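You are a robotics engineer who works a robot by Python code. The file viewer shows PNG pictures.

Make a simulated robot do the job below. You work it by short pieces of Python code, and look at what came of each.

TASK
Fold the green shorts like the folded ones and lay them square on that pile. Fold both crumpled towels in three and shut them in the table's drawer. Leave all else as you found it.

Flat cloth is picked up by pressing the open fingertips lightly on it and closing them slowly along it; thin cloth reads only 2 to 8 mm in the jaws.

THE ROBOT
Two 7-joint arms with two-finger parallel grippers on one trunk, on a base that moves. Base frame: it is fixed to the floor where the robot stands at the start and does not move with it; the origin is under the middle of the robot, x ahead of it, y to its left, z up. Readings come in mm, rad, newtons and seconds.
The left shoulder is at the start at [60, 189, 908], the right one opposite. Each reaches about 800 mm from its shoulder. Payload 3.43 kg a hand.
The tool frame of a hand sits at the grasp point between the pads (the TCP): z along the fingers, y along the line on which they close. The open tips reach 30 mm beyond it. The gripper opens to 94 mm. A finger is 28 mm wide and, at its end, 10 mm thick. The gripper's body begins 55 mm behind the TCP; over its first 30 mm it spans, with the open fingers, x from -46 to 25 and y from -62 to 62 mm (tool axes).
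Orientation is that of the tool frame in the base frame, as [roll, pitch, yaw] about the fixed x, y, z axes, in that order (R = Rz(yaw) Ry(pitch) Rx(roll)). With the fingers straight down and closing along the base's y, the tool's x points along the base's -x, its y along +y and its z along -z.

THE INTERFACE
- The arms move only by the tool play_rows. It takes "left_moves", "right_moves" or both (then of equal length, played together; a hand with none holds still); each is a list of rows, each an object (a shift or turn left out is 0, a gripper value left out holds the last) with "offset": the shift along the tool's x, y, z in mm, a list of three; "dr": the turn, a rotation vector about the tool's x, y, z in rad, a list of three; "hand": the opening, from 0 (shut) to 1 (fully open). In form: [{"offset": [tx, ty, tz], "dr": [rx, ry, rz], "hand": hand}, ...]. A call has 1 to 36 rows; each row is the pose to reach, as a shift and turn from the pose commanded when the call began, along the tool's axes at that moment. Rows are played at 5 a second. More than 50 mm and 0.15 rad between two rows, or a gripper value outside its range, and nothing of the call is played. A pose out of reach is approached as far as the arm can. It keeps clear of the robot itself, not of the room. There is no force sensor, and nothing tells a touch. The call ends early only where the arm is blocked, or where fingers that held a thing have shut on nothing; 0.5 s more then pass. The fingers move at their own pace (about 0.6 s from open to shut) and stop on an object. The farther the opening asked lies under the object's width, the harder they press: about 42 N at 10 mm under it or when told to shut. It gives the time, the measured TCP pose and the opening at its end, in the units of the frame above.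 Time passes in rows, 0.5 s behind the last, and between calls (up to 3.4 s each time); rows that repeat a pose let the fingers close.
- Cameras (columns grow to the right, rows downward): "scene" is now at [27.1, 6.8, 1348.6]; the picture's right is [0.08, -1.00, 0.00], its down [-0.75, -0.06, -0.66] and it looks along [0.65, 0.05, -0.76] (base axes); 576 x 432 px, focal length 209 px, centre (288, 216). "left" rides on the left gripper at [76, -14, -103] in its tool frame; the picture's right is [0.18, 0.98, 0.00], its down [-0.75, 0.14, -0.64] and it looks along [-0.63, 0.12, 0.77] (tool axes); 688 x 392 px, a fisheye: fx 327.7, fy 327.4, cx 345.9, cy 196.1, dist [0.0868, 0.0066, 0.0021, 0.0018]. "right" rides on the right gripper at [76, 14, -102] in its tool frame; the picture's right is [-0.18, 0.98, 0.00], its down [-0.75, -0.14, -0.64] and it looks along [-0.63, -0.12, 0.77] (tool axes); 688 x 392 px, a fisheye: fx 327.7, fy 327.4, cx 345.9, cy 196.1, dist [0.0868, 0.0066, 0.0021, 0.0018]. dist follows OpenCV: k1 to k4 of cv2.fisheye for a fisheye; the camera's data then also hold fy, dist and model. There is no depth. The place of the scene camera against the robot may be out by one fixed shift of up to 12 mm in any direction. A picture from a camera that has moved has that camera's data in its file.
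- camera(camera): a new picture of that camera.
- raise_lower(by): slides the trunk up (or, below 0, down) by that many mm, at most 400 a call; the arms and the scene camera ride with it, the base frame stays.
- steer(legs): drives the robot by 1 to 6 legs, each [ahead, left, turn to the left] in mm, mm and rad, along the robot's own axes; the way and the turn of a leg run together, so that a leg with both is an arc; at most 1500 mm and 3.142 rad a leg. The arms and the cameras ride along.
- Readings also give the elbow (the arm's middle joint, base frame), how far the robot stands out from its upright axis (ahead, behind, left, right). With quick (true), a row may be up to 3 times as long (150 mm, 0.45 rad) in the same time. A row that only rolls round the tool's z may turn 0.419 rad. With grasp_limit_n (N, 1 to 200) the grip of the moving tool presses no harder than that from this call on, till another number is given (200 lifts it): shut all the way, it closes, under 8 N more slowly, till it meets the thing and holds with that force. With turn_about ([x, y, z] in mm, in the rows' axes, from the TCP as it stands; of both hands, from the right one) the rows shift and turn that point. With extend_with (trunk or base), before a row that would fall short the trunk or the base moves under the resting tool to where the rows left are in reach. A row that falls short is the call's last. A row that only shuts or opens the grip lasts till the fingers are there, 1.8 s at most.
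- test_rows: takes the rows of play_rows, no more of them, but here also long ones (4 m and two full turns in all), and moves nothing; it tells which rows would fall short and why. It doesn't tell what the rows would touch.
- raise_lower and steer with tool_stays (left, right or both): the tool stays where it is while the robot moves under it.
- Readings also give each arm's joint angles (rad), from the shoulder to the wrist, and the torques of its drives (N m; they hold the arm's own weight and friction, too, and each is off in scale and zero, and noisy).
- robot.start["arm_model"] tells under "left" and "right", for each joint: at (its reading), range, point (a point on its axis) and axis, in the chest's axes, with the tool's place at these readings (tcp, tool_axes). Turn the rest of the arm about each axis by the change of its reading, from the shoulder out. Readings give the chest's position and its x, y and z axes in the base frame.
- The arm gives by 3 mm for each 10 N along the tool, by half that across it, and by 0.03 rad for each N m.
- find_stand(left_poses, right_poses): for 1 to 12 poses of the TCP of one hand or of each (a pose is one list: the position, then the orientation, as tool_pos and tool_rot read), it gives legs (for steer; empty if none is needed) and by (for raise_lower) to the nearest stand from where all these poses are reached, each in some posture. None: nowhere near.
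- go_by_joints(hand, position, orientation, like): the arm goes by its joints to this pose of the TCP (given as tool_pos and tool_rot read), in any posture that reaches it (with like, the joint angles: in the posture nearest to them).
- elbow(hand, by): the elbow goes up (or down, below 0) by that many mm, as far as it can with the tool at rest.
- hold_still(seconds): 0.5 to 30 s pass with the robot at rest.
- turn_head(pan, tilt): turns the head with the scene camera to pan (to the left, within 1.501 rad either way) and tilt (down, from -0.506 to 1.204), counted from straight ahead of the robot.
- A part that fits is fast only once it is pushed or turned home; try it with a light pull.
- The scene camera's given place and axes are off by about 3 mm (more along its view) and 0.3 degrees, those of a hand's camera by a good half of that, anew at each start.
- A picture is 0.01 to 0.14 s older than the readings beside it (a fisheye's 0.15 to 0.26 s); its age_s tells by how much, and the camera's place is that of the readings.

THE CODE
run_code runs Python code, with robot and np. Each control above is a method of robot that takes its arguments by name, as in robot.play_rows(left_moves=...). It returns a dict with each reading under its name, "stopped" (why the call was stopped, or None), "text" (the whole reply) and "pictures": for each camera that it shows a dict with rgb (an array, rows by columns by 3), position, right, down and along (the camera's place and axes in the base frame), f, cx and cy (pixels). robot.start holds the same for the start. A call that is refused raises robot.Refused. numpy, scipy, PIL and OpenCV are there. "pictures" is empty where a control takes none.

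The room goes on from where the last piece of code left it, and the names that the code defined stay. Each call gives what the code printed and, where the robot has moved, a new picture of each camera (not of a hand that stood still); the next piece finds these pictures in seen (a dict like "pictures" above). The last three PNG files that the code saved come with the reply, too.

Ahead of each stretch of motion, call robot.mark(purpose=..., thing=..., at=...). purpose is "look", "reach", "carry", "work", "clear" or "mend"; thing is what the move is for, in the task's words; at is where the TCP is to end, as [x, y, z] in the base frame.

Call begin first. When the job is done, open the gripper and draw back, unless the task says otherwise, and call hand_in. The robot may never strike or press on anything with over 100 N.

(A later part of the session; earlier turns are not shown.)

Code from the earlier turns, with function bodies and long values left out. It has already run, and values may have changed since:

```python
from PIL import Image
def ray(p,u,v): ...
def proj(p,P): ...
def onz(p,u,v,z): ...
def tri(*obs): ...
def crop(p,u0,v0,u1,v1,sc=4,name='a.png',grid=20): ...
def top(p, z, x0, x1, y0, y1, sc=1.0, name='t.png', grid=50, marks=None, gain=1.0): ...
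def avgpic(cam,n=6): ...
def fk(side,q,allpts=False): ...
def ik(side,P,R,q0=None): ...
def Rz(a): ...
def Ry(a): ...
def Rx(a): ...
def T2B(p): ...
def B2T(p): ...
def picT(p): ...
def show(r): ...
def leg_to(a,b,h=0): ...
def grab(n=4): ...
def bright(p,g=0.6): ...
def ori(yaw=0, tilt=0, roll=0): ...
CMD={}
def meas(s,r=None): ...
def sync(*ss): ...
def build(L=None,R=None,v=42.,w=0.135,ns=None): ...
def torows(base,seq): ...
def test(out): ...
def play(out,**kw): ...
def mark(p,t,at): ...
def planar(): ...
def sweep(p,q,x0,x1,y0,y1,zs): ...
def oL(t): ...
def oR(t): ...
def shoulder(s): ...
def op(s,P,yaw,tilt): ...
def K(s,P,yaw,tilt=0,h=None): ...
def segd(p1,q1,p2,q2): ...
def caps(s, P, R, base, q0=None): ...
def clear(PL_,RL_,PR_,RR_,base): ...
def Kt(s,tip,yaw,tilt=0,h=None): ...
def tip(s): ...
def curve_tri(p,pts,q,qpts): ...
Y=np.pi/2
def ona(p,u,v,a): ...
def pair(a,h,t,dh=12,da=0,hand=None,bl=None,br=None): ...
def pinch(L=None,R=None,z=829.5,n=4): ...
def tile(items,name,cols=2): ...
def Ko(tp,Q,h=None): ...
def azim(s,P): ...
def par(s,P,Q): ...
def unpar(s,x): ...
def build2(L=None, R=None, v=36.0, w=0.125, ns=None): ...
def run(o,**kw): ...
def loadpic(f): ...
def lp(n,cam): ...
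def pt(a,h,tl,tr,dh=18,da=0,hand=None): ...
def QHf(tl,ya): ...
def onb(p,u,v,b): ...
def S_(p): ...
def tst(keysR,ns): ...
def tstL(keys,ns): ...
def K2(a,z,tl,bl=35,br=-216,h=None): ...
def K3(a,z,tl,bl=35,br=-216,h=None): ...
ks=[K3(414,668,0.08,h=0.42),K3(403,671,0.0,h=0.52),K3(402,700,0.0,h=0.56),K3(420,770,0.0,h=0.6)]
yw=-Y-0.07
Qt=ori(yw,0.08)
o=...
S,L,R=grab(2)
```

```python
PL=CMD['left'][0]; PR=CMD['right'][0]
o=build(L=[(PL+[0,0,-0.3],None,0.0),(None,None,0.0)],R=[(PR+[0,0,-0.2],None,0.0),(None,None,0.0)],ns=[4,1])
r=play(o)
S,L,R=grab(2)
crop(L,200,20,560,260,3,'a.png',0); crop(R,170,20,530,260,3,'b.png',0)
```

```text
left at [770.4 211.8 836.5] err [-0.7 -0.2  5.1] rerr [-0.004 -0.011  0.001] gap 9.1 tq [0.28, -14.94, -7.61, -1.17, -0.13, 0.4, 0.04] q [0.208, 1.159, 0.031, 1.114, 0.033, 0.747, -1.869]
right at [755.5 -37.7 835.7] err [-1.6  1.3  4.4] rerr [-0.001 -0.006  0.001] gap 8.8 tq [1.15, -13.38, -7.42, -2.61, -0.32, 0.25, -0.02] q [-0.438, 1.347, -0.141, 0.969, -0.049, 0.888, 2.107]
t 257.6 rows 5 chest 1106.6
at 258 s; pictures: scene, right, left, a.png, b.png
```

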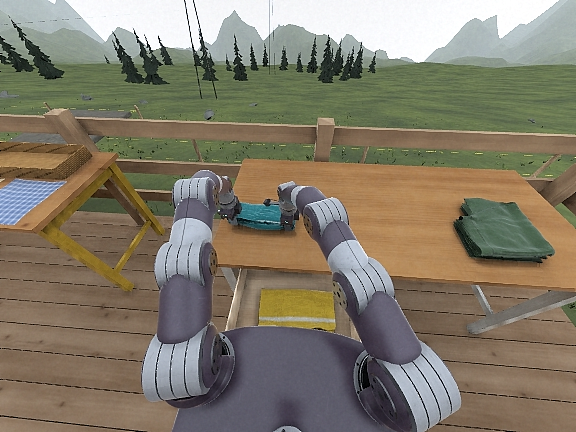

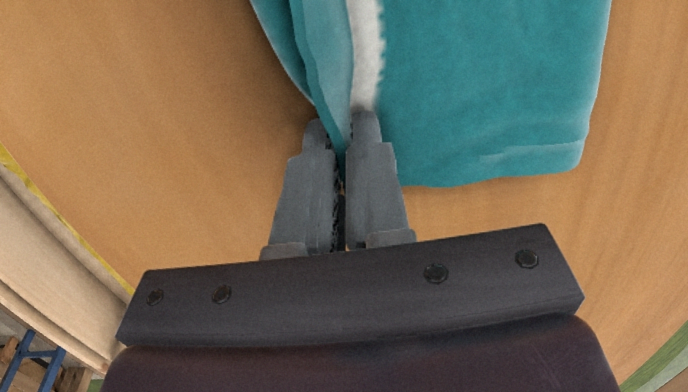

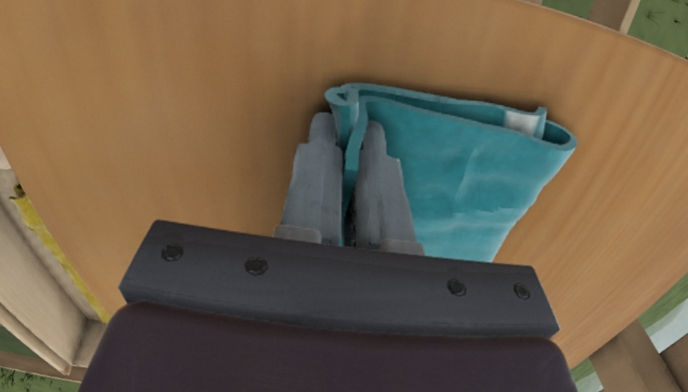

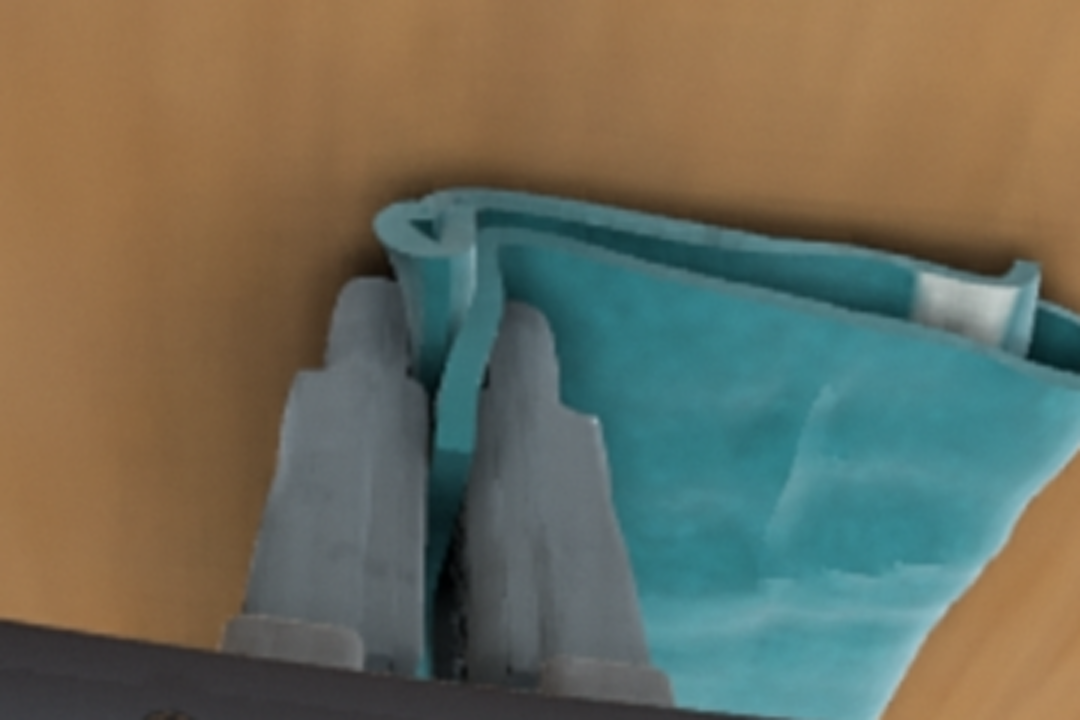

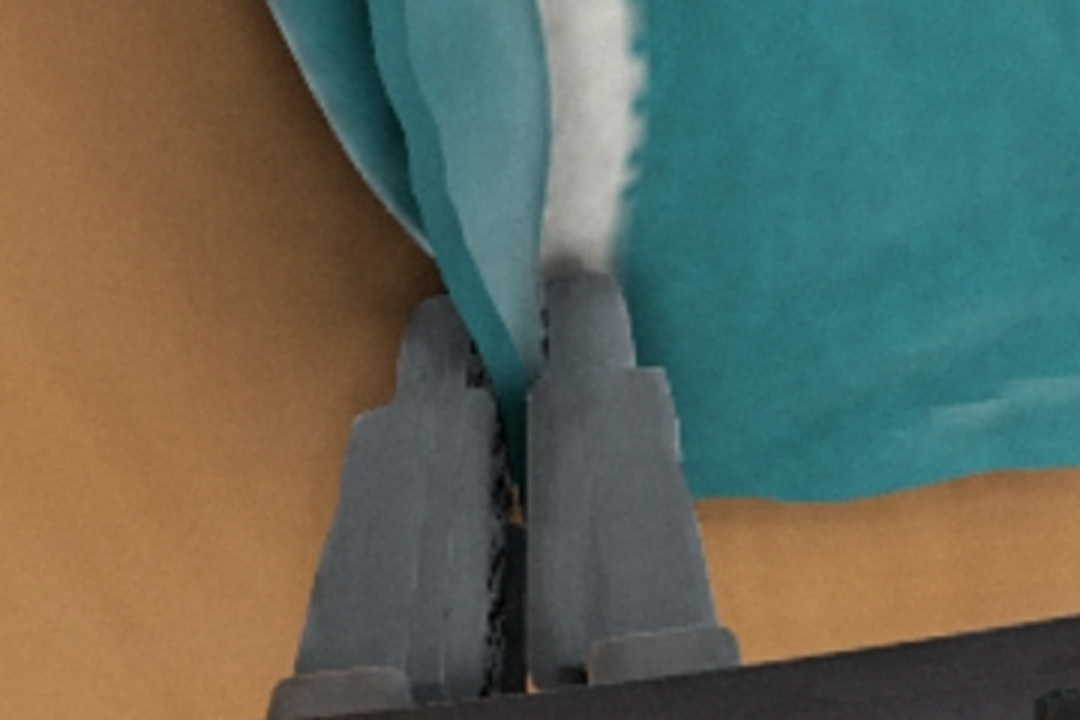

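```python
print('far edge L',onz(L,576,143,808).round(0),'R',onz(R,598,80,808).round(0))
mark('carry','teal towel',[548,-216,975])
o=build2(L=[([770,212,835],yw,0.08,0),([728,203,918],yw+0.01,0.08,0),([625,120,948],-Y-0.03,0.06,0),([548,35,945],-Y,0.06,0)],
         R=[([756,-39,835],yw,0.08,0),([716,-48,918],yw+0.01,0.08,0),([618,-131,948],-Y-0.03,0.06,0),([548,-216,945],-Y,0.06,0)],ns=[2,3,4,5],v=36)
r=run(o)
S,L,R=grab(3)
crop(S,200,200,400,340,5,'a.png',20)
crop(L,250,0,470,170,5,'b.png',20); crop(R,230,0,450,170,5,'c.png',20)
```

```text
far edge L [902. 224. 808.] R [891. -35. 808.]
rows 14 every row is in reach
left at [543.7  34.9 976.2] err [-2.6 -0.5  1.3] rerr [-0.003 -0.005 -0.004] gap 9.1 tq [-0.12, -9.0, -7.73, -3.13, 0.23, 0.15, 0.15] q [-0.213, 0.206, 0.251, 2.133, 0.005, 0.485, -1.367]
right at [ 543.8 -215.7  975.9] err [-2.4  0.6  1. ] rerr [-0.002 -0.001 -0.005] gap 8.4 tq [0.24, -7.43, -6.96, -3.73, -0.38, 0.03, -0.13] q [-0.188, 0.283, 0.113, 2.213, -0.005, 0.471, 1.768]
t 261.0 rows 14 chest 1111.1
at 262 s; pictures: scene, right, left, a.png, b.png, c.png
```

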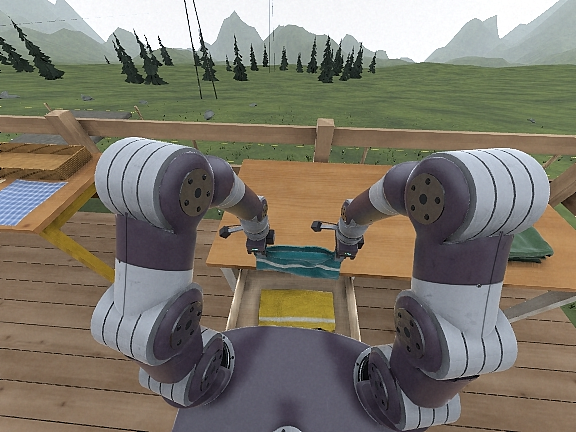

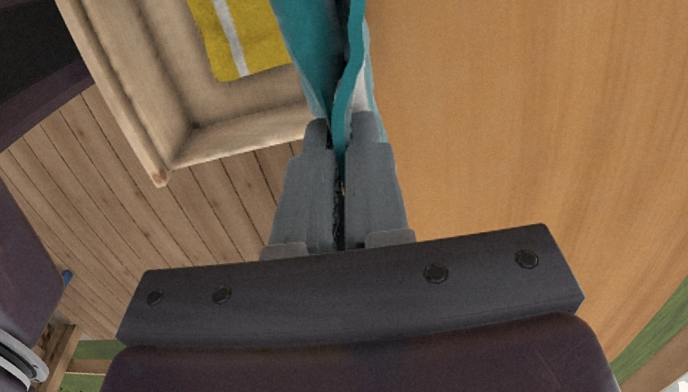

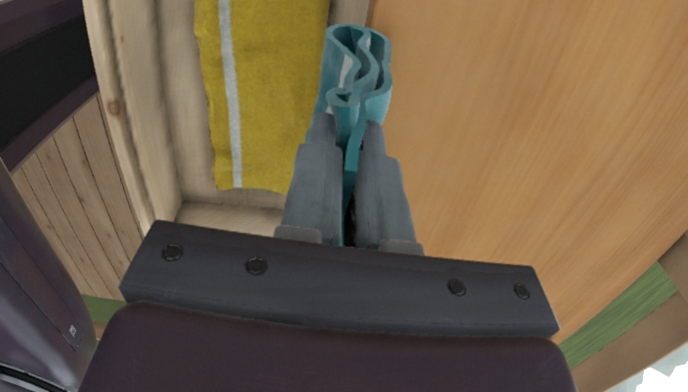

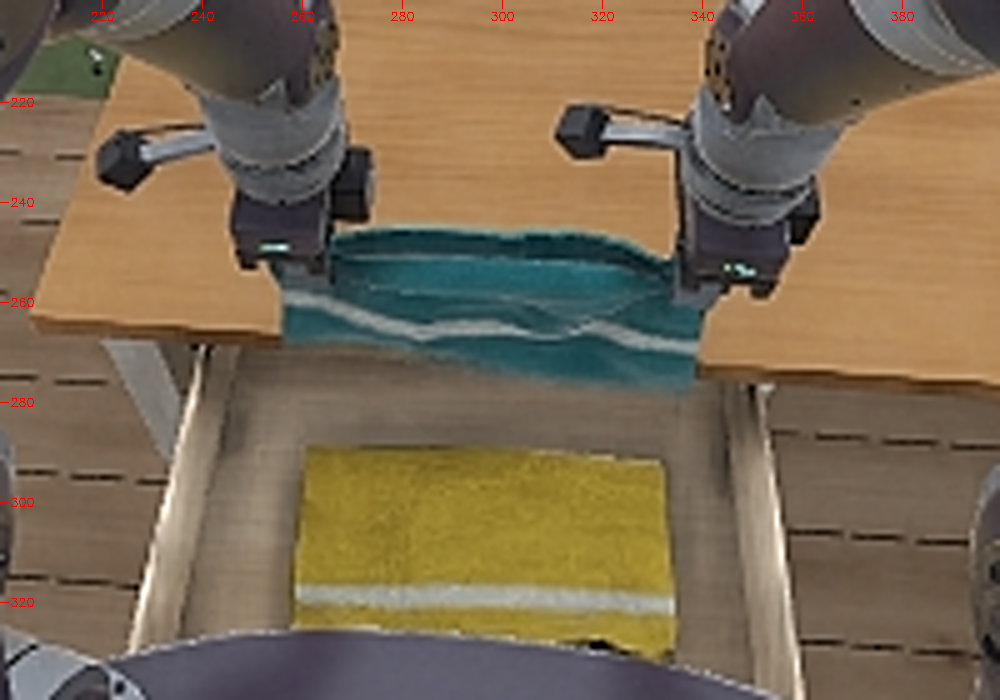

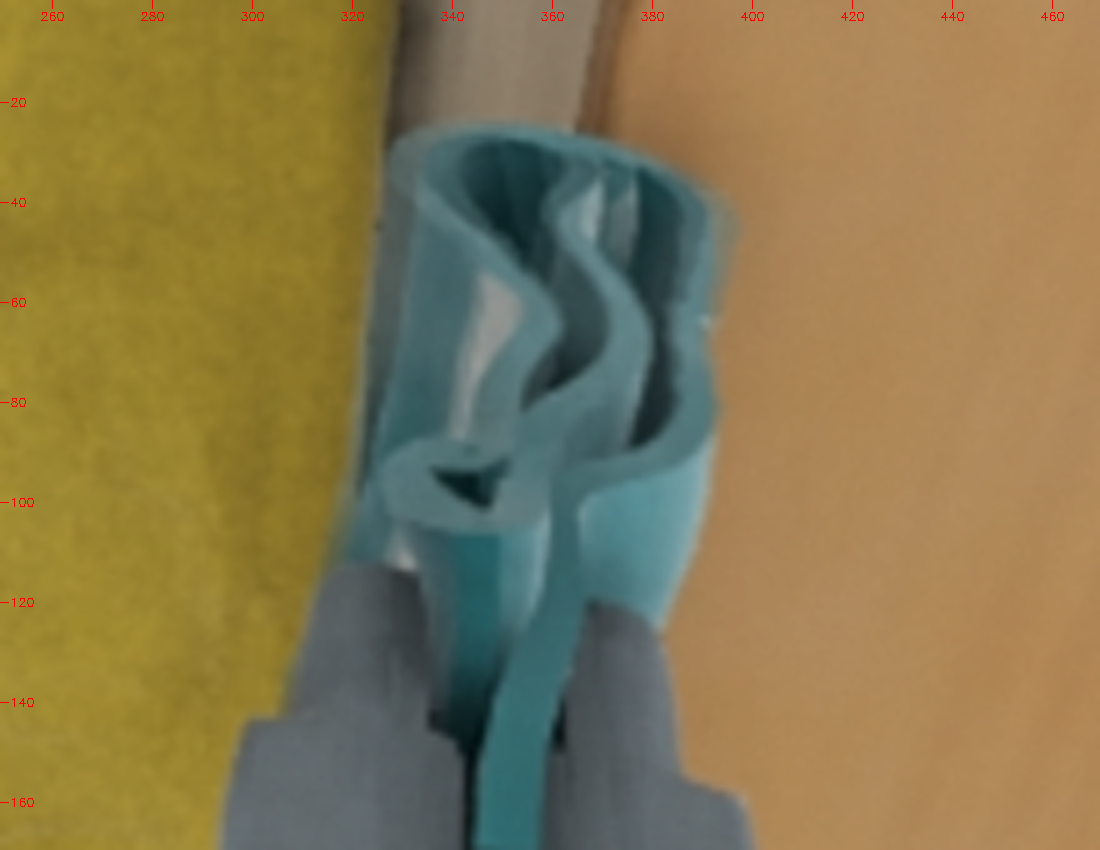

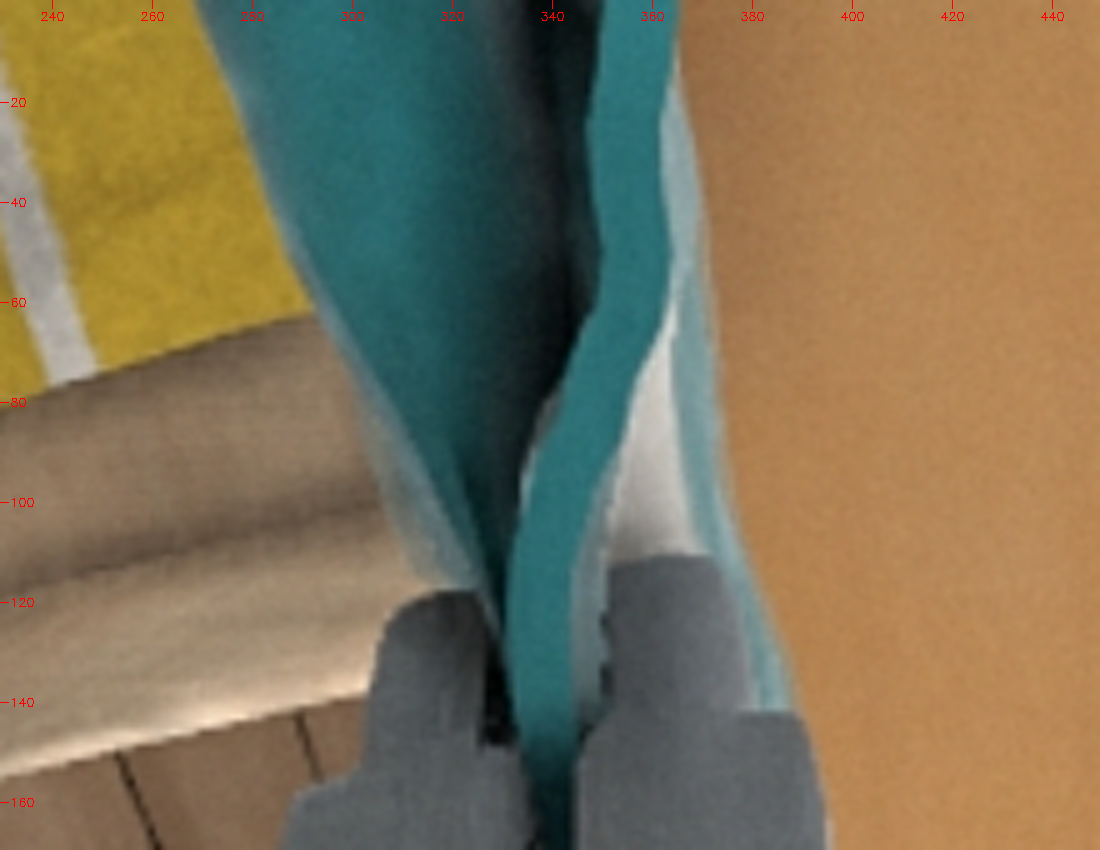

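```python
ks=[K3(537,905,0.08),K3(538,802,0.17),K3(516,765,0.18),K3(452,704,0.18),K3(419,682,0.17)]
o=build2(L=[k[0] for k in ks],R=[k[1] for k in ks],ns=[2,4,2,4,3],v=32)
mark('carry','teal towel',[414,-216,712])
r=run(o)
S,L,R=grab(3)
crop(S,200,220,400,370,5,'a.png',20)
Image.fromarray(L['rgb']).resize((1376,784)).save('b.png'); Image.fromarray(R['rgb']).resize((1376,784)).save('c.png')
```

```text
rows 15 every row is in reach
left at [411.8  34.9 713. ] err [-2.4 -1.8  1.4] rerr [-0.003 -0.008 -0.005] gap 8.8 tq [-0.08, -9.86, -3.25, 3.87, 0.9, 0.13, 0.16] q [-0.363, 0.801, 0.913, 1.972, 0.003, -0.723, -1.213]
right at [ 412.6 -217.2  713.4] err [-1.5  0.3  1.8] rerr [-0.001 -0.003 -0.002] gap 8.0 tq [0.85, -7.87, -2.99, 2.42, 0.52, 0.22, -0.11] q [-0.311, 0.902, 0.773, 2.068, 0.005, -0.777, 1.878]
t 265.7 rows 15 chest 1111.1
at 266 s; pictures: scene, right, left, a.png, b.png, c.png
```

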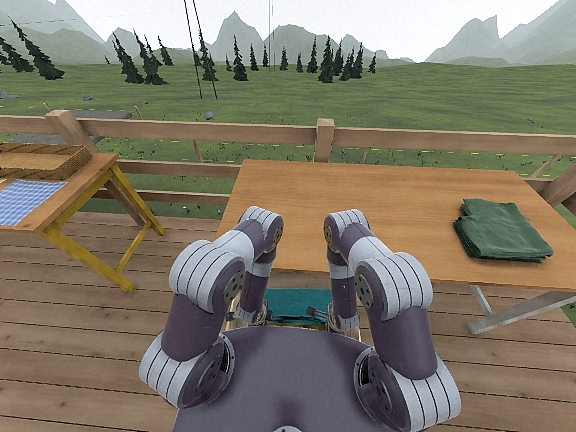

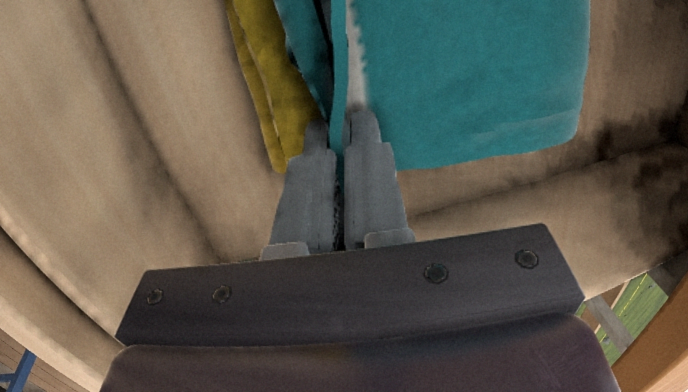

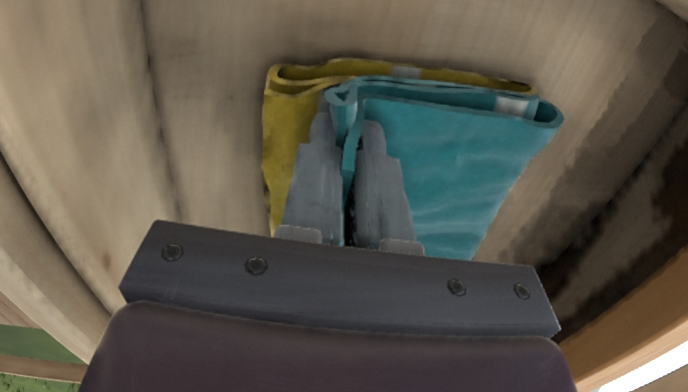

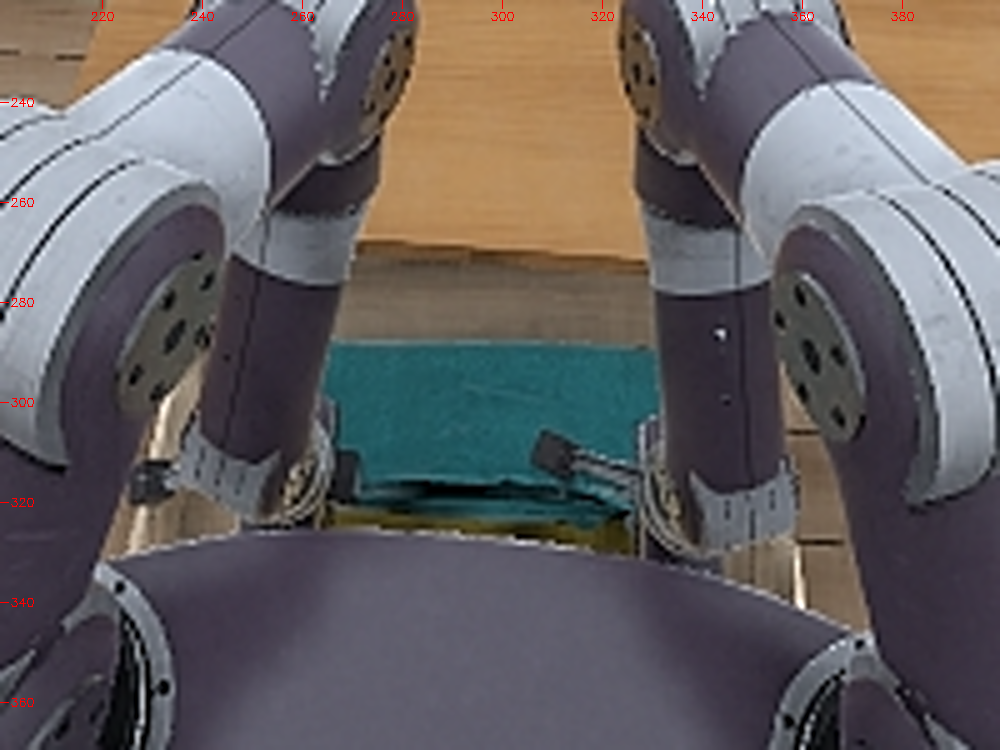

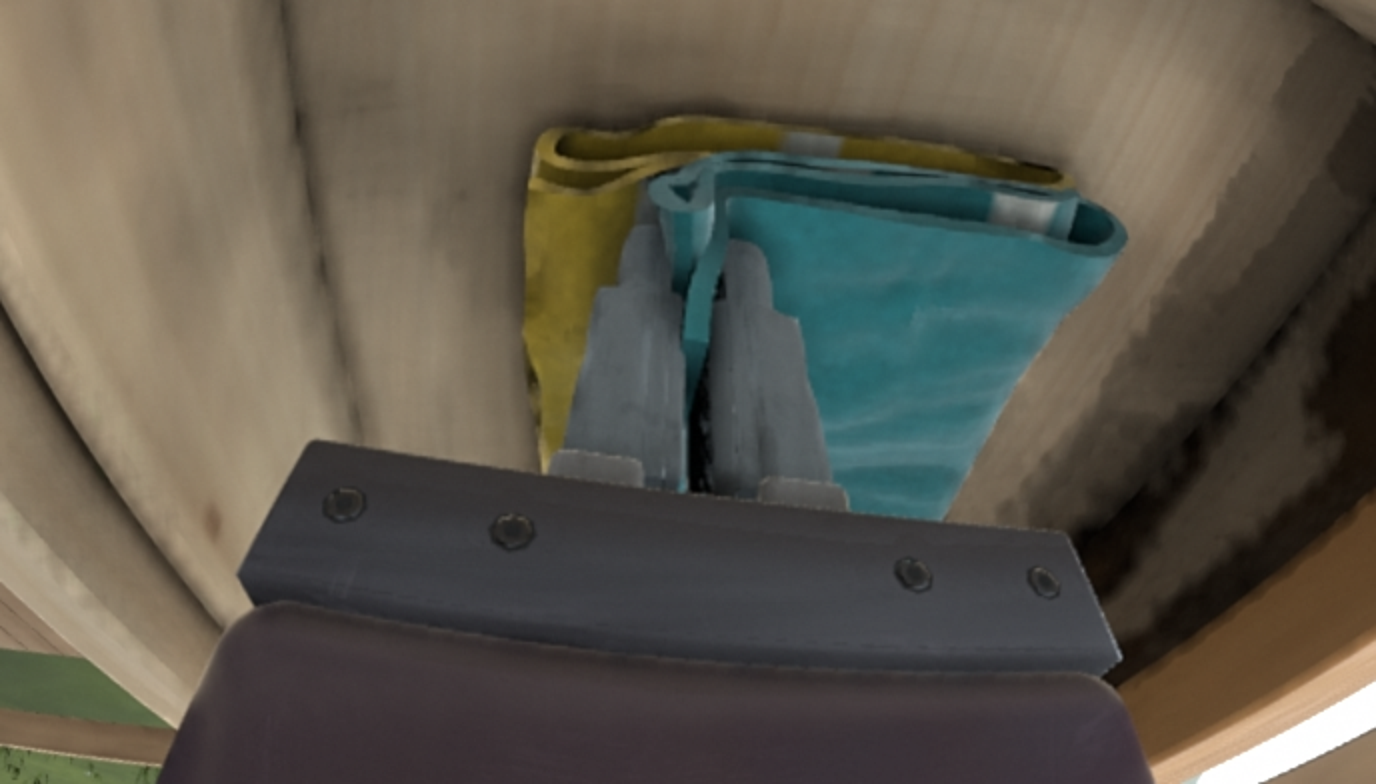

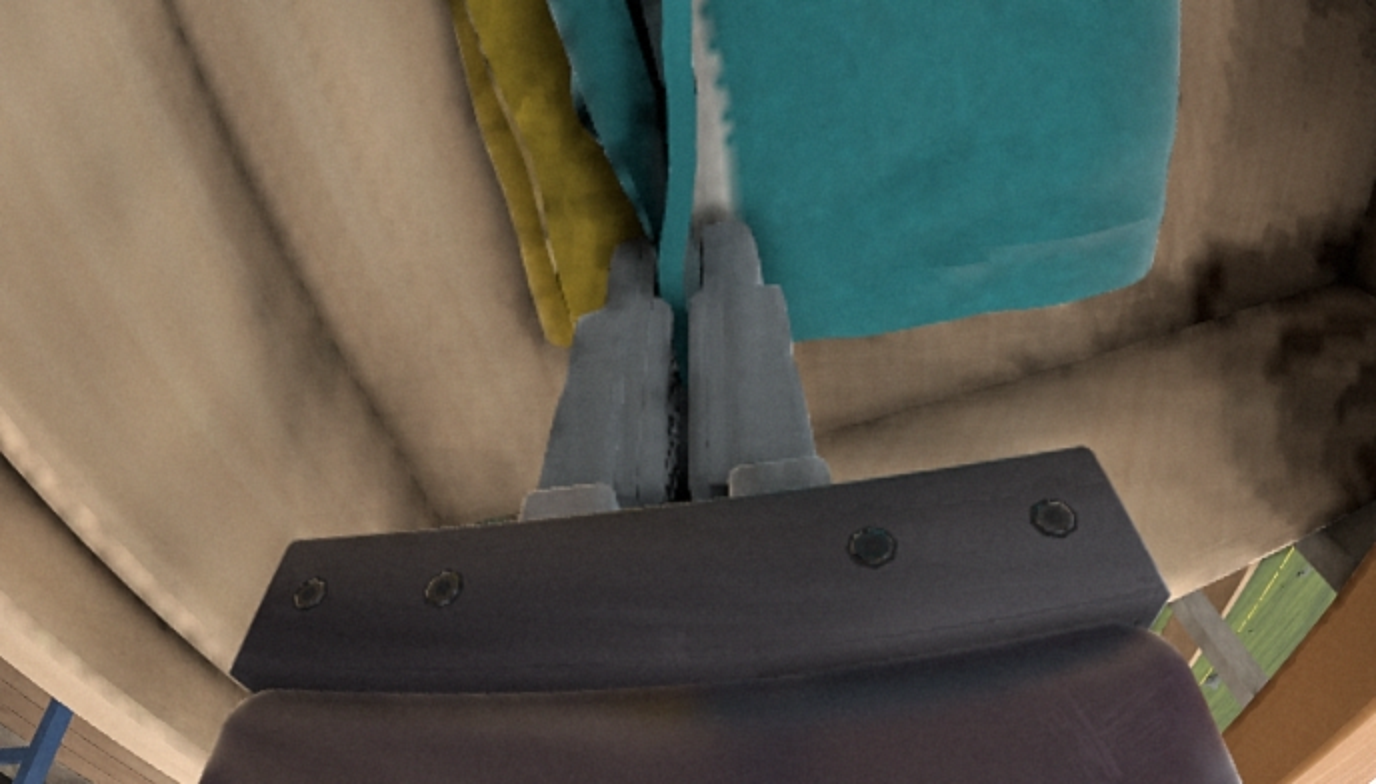

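```python
ks=[K3(410,682,0.08,h=0.42),K3(400,686,0.0,h=0.52),K3(400,715,0.0,h=0.56),K3(425,800,0.0,h=0.56)]
o=build2(L=[k[0] for k in ks],R=[k[1] for k in ks],ns=[3,2,2,3],v=32)
mark('clear','teal towel',[425,-216,830])
r=run(o)
S,L,R=grab(3)
top(L,675,360,590,-120,100,4,'a.png',20)
top(R,675,360,590,-290,-110,4,'b.png',20)
crop(L,260,10,540,190,4,'c.png',0)
```

```text
rows 10 every row is in reach
left at [422.7  35.4 830.4] err [-2.3  0.4  0.4] rerr [-0.004  0.002  0.004] gap 52.8 tq [-1.07, -8.69, -5.95, 0.95, 0.36, 0.12, 0.02] q [-0.335, 0.401, 0.635, 2.283, -0.023, -0.178, -1.208]
right at [ 423.2 -215.   830.8] err [-1.8  1.   0.8] rerr [ 0.    -0.002  0.   ] gap 52.8 tq [-0.25, -7.37, -4.93, 0.09, -0.13, -0.05, -0.02] q [-0.304, 0.487, 0.515, 2.365, 0.007, -0.229, 1.868]
t 268.8 rows 10 chest 1111.1
at 269 s; pictures: scene, right, left, a.png, b.png, c.png
```

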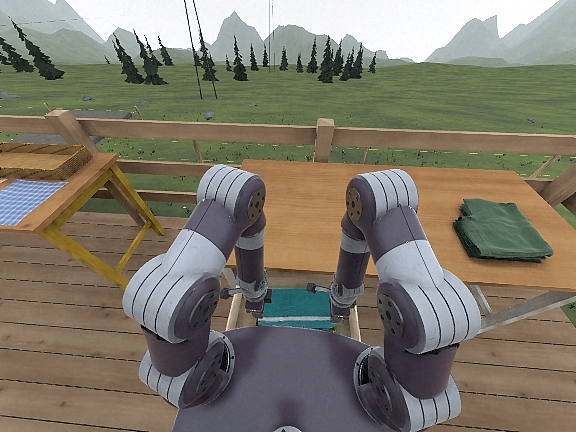

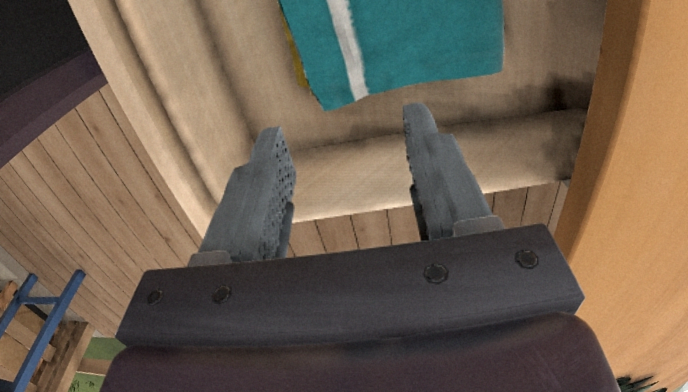

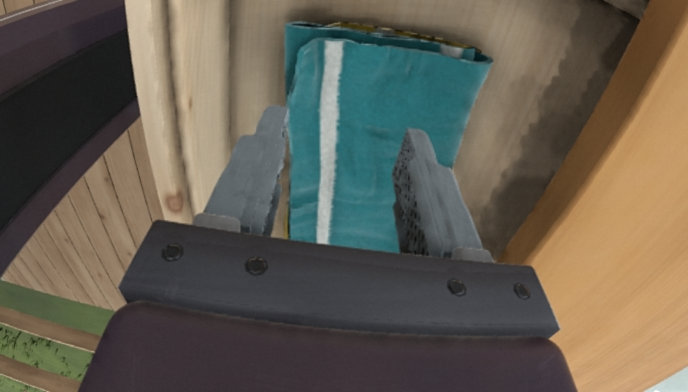

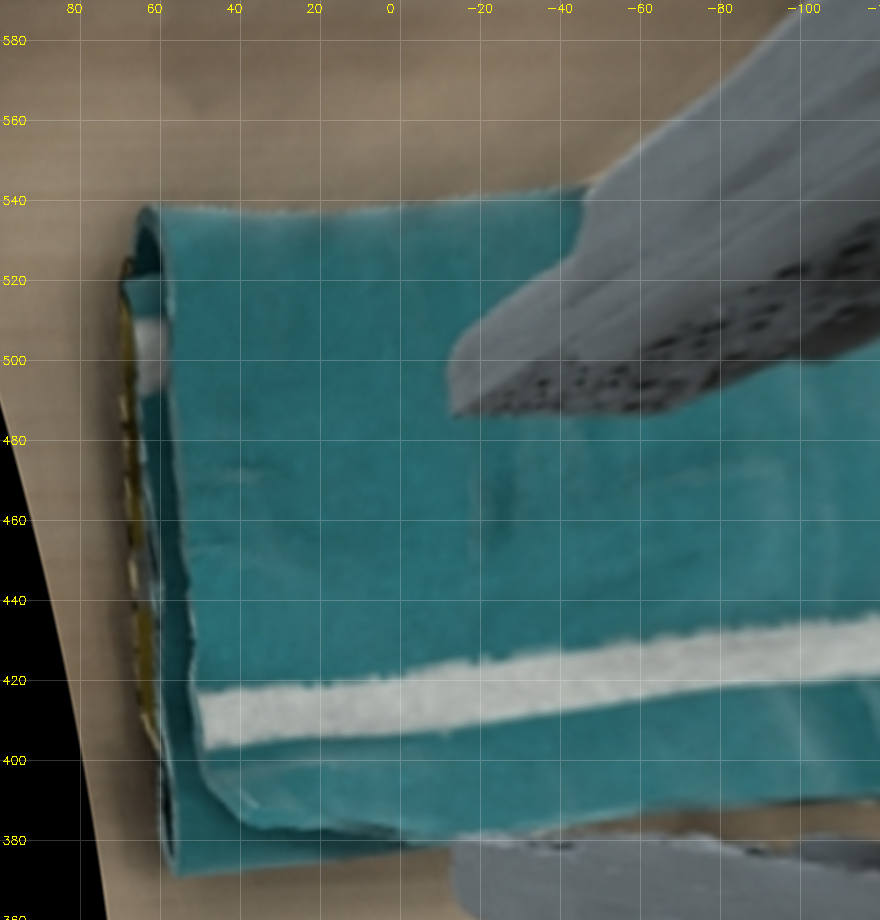

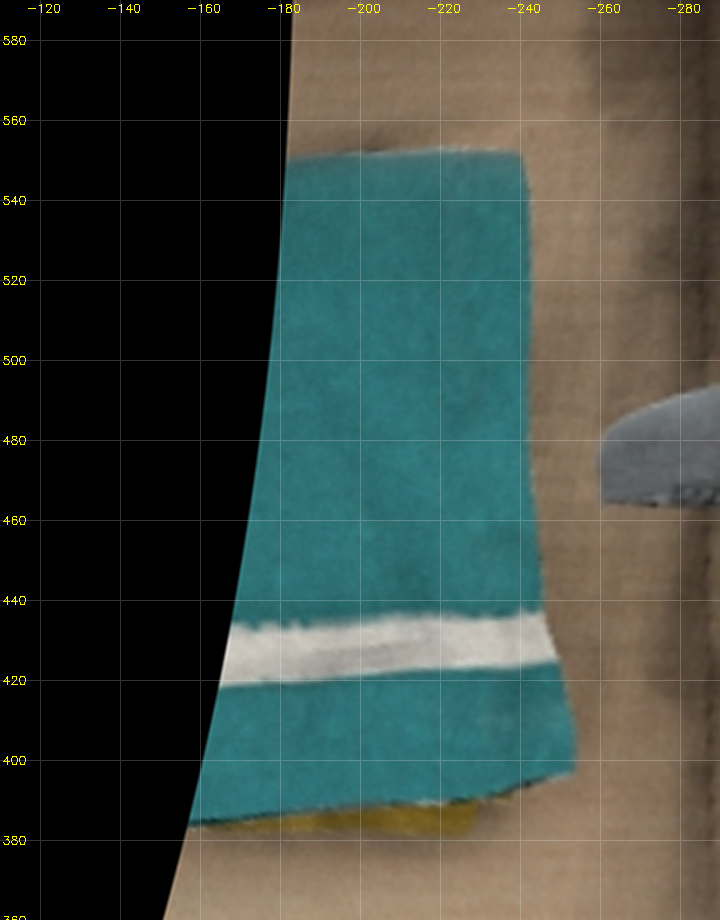

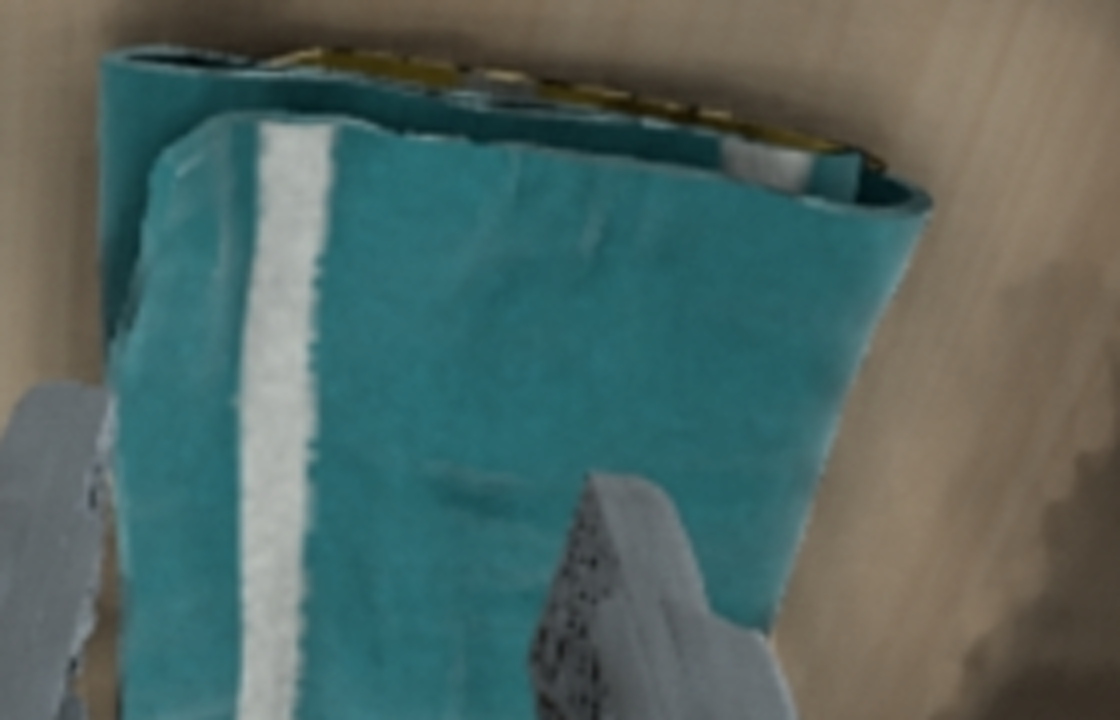

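```python
def mkpush(sh,tl,ya,bb,zz,k1,left=None,a0=285,a1=592):
    Q=QHf(tl,ya)
    Rk=[([k1[0]+sh,k1[1],k1[2]],-Y+k1[3],k1[4],k1[5],0.2),Ko([a0+sh,bb,zz],Q,0.0),Ko([(a0+a1)/2+sh,bb,zz],Q,0.0),Ko([a1+sh,bb,zz],Q,0.0)]
    Lk=None
    if left is not None: Lk=[(left[0],-Y,0,0),(left[1],-Y,0,0),(None,),(None,)]
    return build2(L=Lk,R=Rk,ns=[3,4,4,4],v=42,w=0.135)
for sh_ in(200,230):
  for tl,ya,bb,zz,k1 in [(1.0,0.45,-100,718,(262,-195,765,0.1,0.45,0.15)),(0.95,0.45,-110,715,(262,-200,765,0.1,0.4,0.2)),(0.95,0.3,-160,690,(262,-210,755,0.1,0.4,0.15))]:
    for left in(None,([235+sh_,100,800],[240+sh_,170,795])):
        o=mkpush(sh_,tl,ya,bb,zz,k1,left); print(sh_,tl,ya,bb,left is not None,end=' '); test(o)
```

```text
200 1.0 0.45 -100 False rows 18 right hand would fall short: row 5, 6, 7, 8, 9, 10, 11, 12 (row 5: the arm would meet the robot's body; short by 6.0 mm and 0.052 rad; another posture of the arm reaches the last pose; with extend_with the robot looks for a place from which the rows are in reach)
200 1.0 0.45 -100 True rows 18 right hand would fall short: row 5, 6, 7, 8, 9, 10, 11, 12 (row 5: the arm would meet the robot's body; short by 6.0 mm and 0.052 rad; another posture of the arm reaches the last pose; with extend_with the robot looks for a place from which the rows are in reach)
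200 0.95 0.45 -110 False rows 18 right hand would fall short: row 6, 7, 8, 9, 10, 11, 12 (row 6: the arm would meet the robot's body; short by 15.0 mm and 0.087 rad; another posture of the arm reaches the last pose; with extend_with the robot looks for a place from which the rows are in reach)
200 0.95 0.45 -110 True rows 18 right hand would fall short: row 6, 7, 8, 9, 10, 11, 12 (row 6: the arm would meet the robot's body; short by 15.0 mm and 0.087 rad; another posture of the arm reaches the last pose; with extend_with the robot looks for a place from which the rows are in reach)
200 0.95 0.3 -160 False rows 18 right hand would fall short: row 6, 7, 8, 9, 10, 11, 12 (row 6: the arm would meet the robot's body; short by 19.0 mm and 0.122 rad; another posture of the arm reaches the last pose; with extend_with the robot looks for a place from which the rows are in reach)
200 0.95 0.3 -160 True rows 18 right hand would fall short: row 6, 7, 8, 9, 10, 11, 12 (row 6: the arm would meet the robot's body; short by 19.0 mm and 0.122 rad; another posture of the arm reaches the last pose; with extend_with the robot looks for a place from which the rows are in reach)
230 1.0 0.45 -100 False rows 18 right hand would fall short: row 7, 8, 9, 10 (row 7: the arm would meet the robot's body; short by 20.0 mm and 0.105 rad; another posture of the arm reaches the last pose; with extend_with the robot looks for a place from which the rows are in reach)
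230 1.0 0.45 -100 True rows 18 right hand would fall short: row 7, 8, 9, 10 (row 7: the arm would meet the robot's body; short by 20.0 mm and 0.105 rad; another posture of the arm reaches the last pose; with extend_with the robot looks for a place from which the rows are in reach)
230 0.95 0.45 -110 False rows 18 every row is in reach
230 0.95 0.45 -110 True rows 18 every row is in reach
230 0.95 0.3 -160 False rows 18 every row is in reach
230 0.95 0.3 -160 True rows 18 every row is in reach
at 269 s; pictures: scene
```

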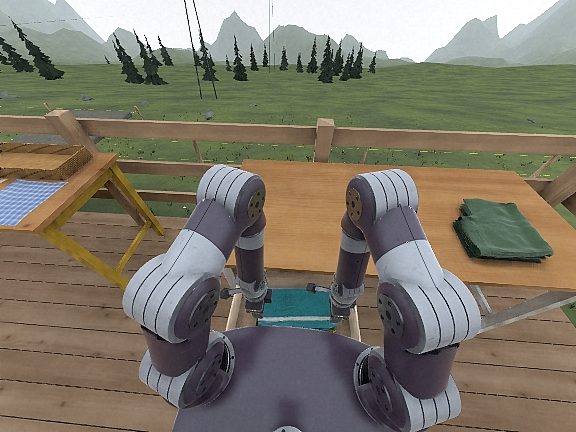

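```python
o=mkpush(250,0.97,0.45,-105,716,(245,-190,765,0.1,0.42,0.2)); t=test(o)
if 'every row' in t['text']:
    mark('reach','drawer',[180,-216,830])
    r=robot.steer(legs=[leg_to(-76,-86,0)]); show(r); sync()
    S,L,R=grab(6)
    crop(S,210,200,390,310,7,'a.png',10)
    Image.fromarray(L['rgb']).resize((1376,784)).save('b.png'); Image.fromarray(R['rgb']).resize((1376,784)).save('c.png')
```

```text
rows 18 every row is in reach
left T [176.9  34.9 830.5] rot [-3.14, 0.004, 1.745] gap 52.8 q [-0.337, 0.401, 0.635, 2.283, -0.021, -0.178, -1.208]
right T [ 177.7 -215.3  831.2] rot [3.138, 0.0, 1.742] gap 52.8 q [-0.304, 0.487, 0.515, 2.367, 0.005, -0.23, 1.868]
t 271.0 base T [-72.7 -88.3] 0.003 chest z 1111.0 stopped None
at 271 s; pictures: scene, right, left, a.png, b.png, c.png
```

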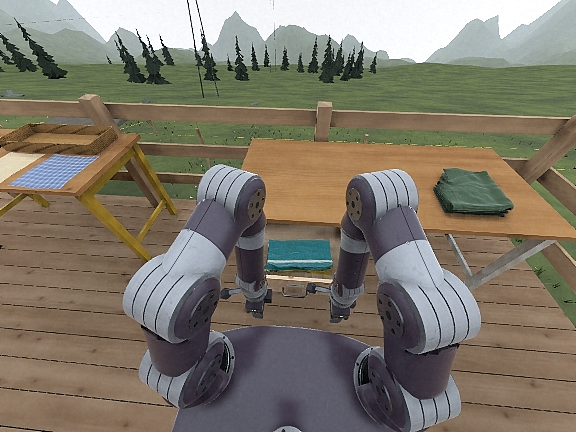

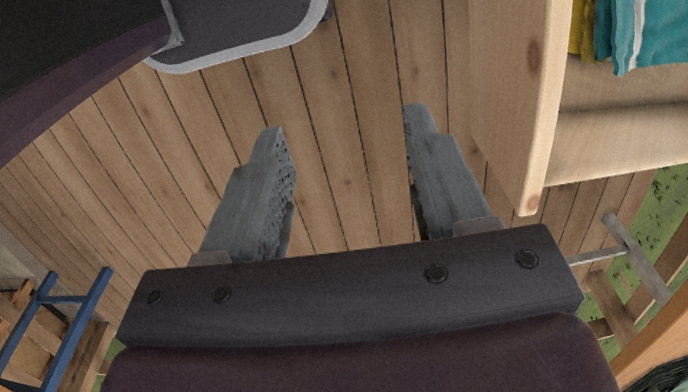

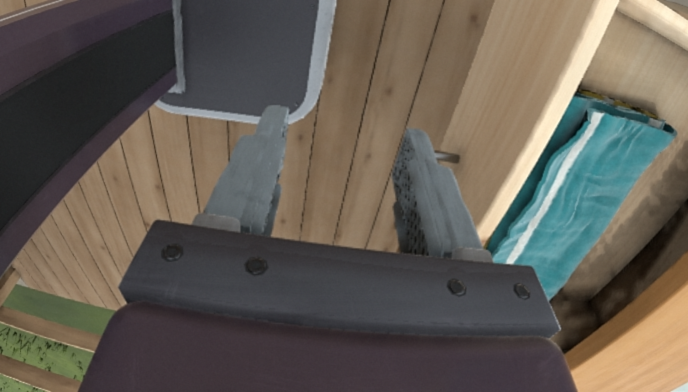

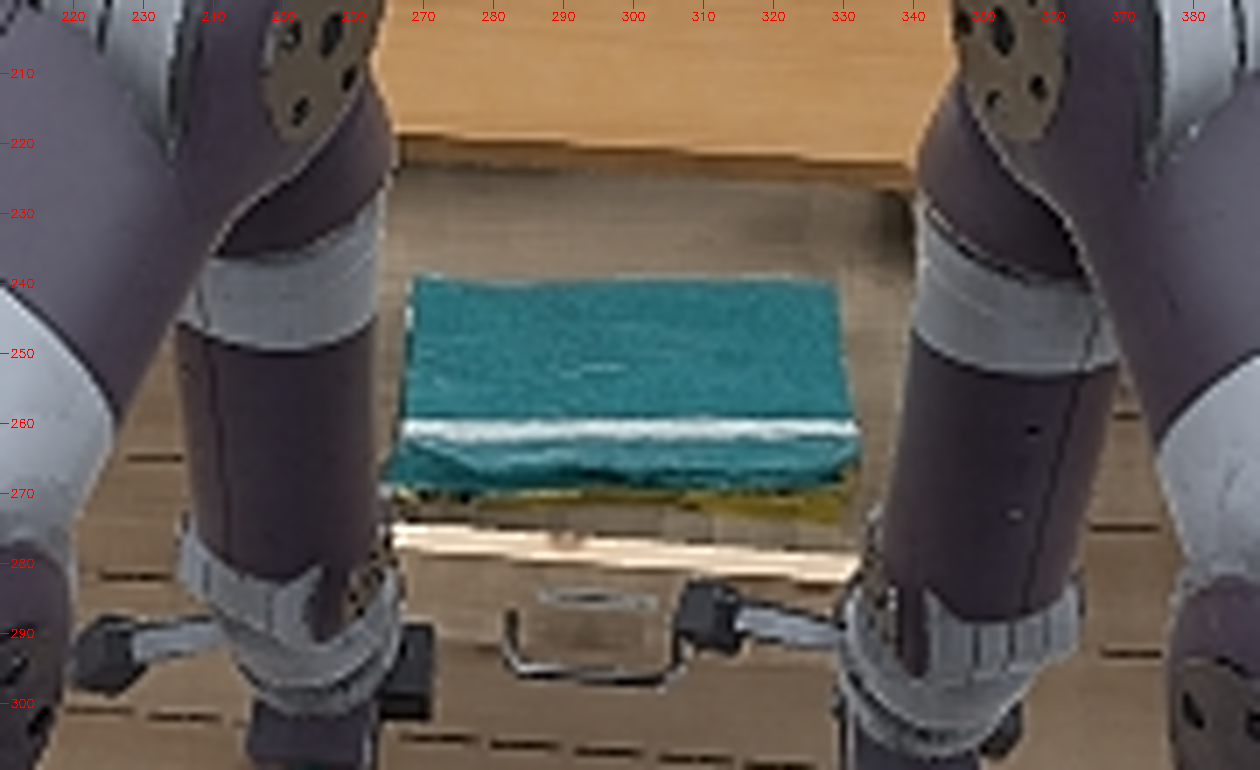

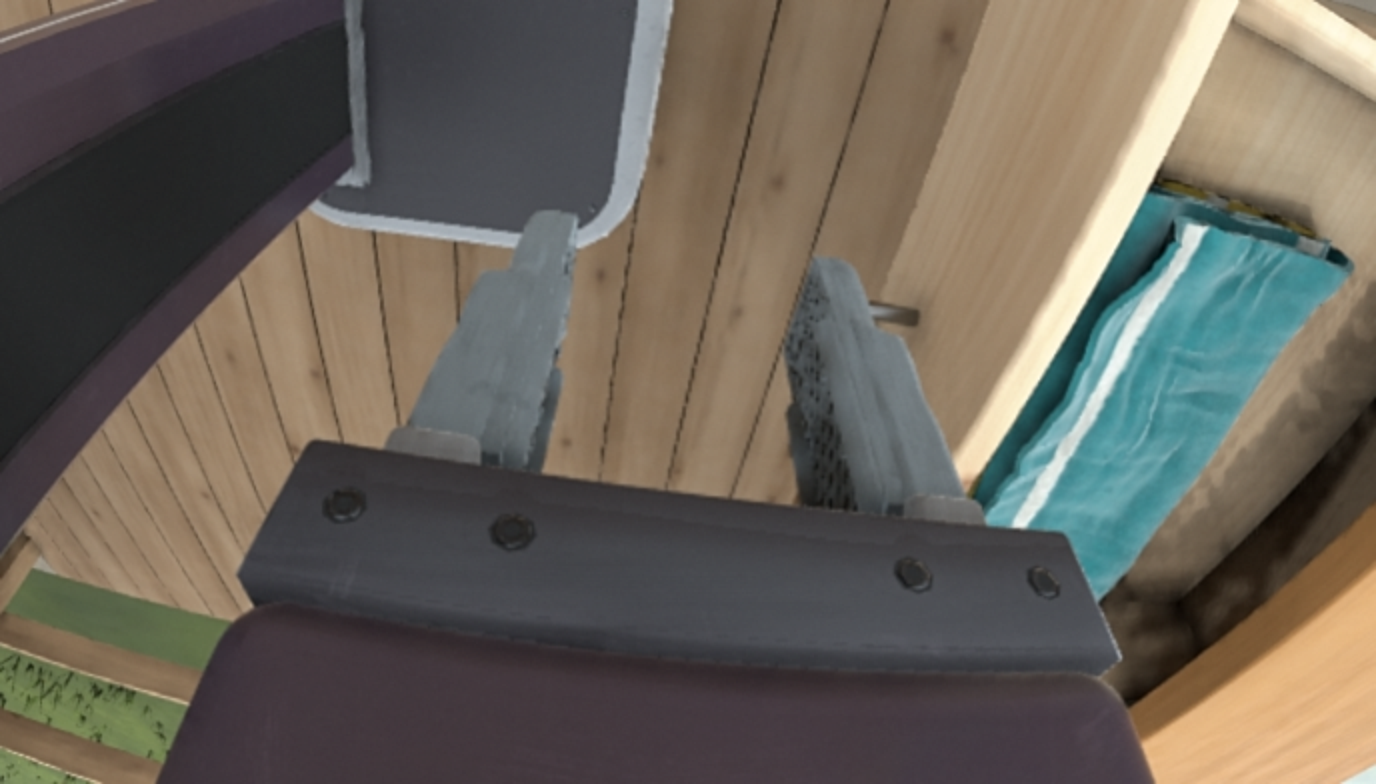

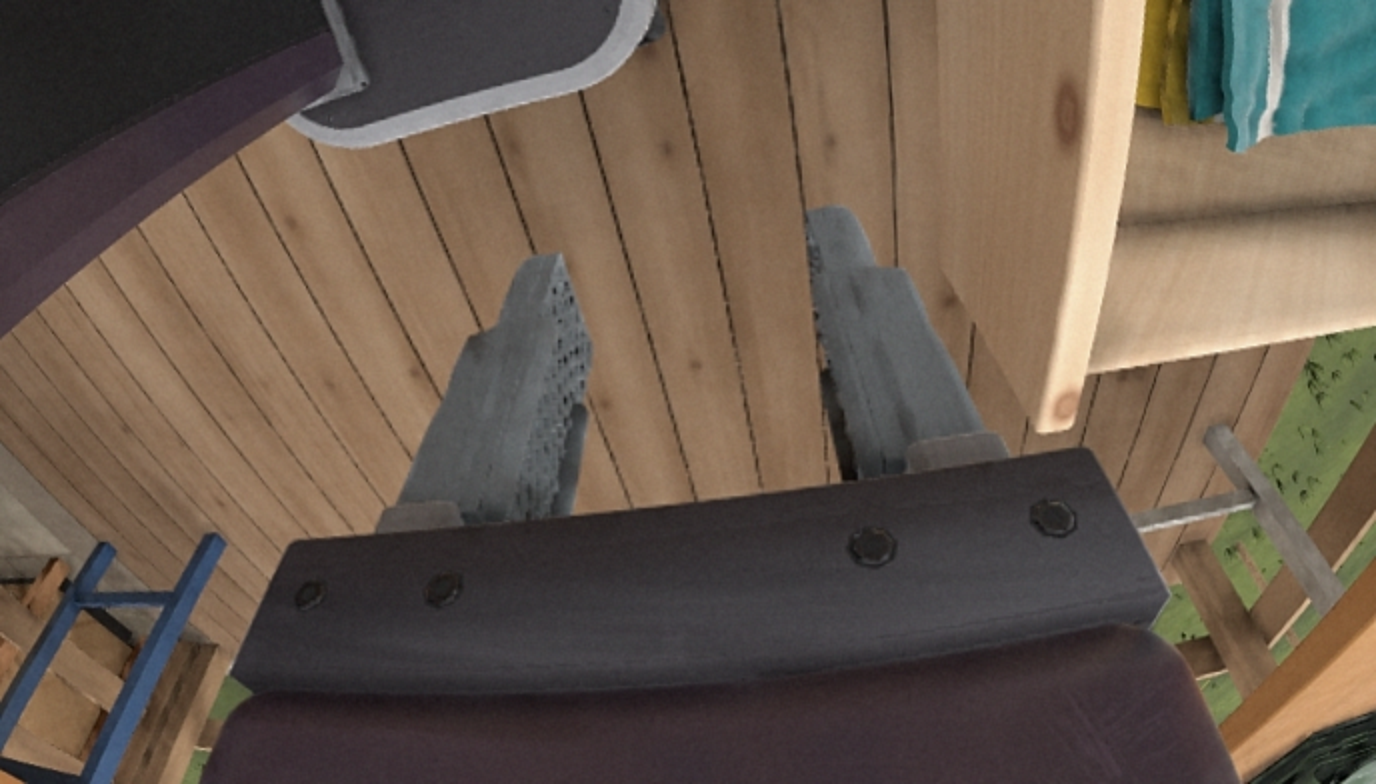

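```python
def tri2(rays):
    A=np.zeros((3,3));b=np.zeros(3)
    for o_,d in rays:
        d=d/np.linalg.norm(d); M=np.eye(3)-np.outer(d,d);A+=M;b+=M@o_
    X=np.linalg.solve(A,b); return X.round(0),[round(float(np.linalg.norm(np.cross(X-o_,d/np.linalg.norm(d)))),1) for o_,d in rays]
c0=np.array([437,-139,933.])
print('flap right corner',tri2([(c0,np.array([396,-254,675.])-c0),ray(R,617,75)]))
print('yellow right corner',tri2([(c0,np.array([381,-228,675.])-c0),ray(R,570,53)]))
c1=np.array([409,111.4,933.4])
print('flap left corner',tri2([(c1,np.array([385,38,675.])-c1),ray(L,588,116)]))
print('far left',tri2([(c1,np.array([538,63,675.])-c1),ray(L,676,130)]))
print('front top outer',onz(R,548,20,765).round(0),onz(R,522,205,765).round(0),onz(L,590,15,765).round(0),onz(L,500,200,765).round(0))
print('front bottom',onz(R,469,40,626).round(0),onz(L,487,15,626).round(0))
crop(L,480,70,688,310,4,'a.png',20); crop(R,540,0,688,100,7,'b.png',20)
```

```text
flap right corner (array([ 401., -239.,  706.]), [0.8, 0.8])
yellow right corner (array([ 379., -232.,  665.]), [0.3, 0.3])
flap left corner (array([388.,  48., 703.]), [2.5, 2.5])
far left (array([532.,  66., 686.]), [1.3, 1.3])
front top outer [ 293. -178.  765.] [ 294. -310.  765.] [292. 122. 765.] [297. -10. 765.]
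front bottom [ 294. -225.  626.] [295.  94. 626.]
at 271 s; pictures: a.png, b.png
```

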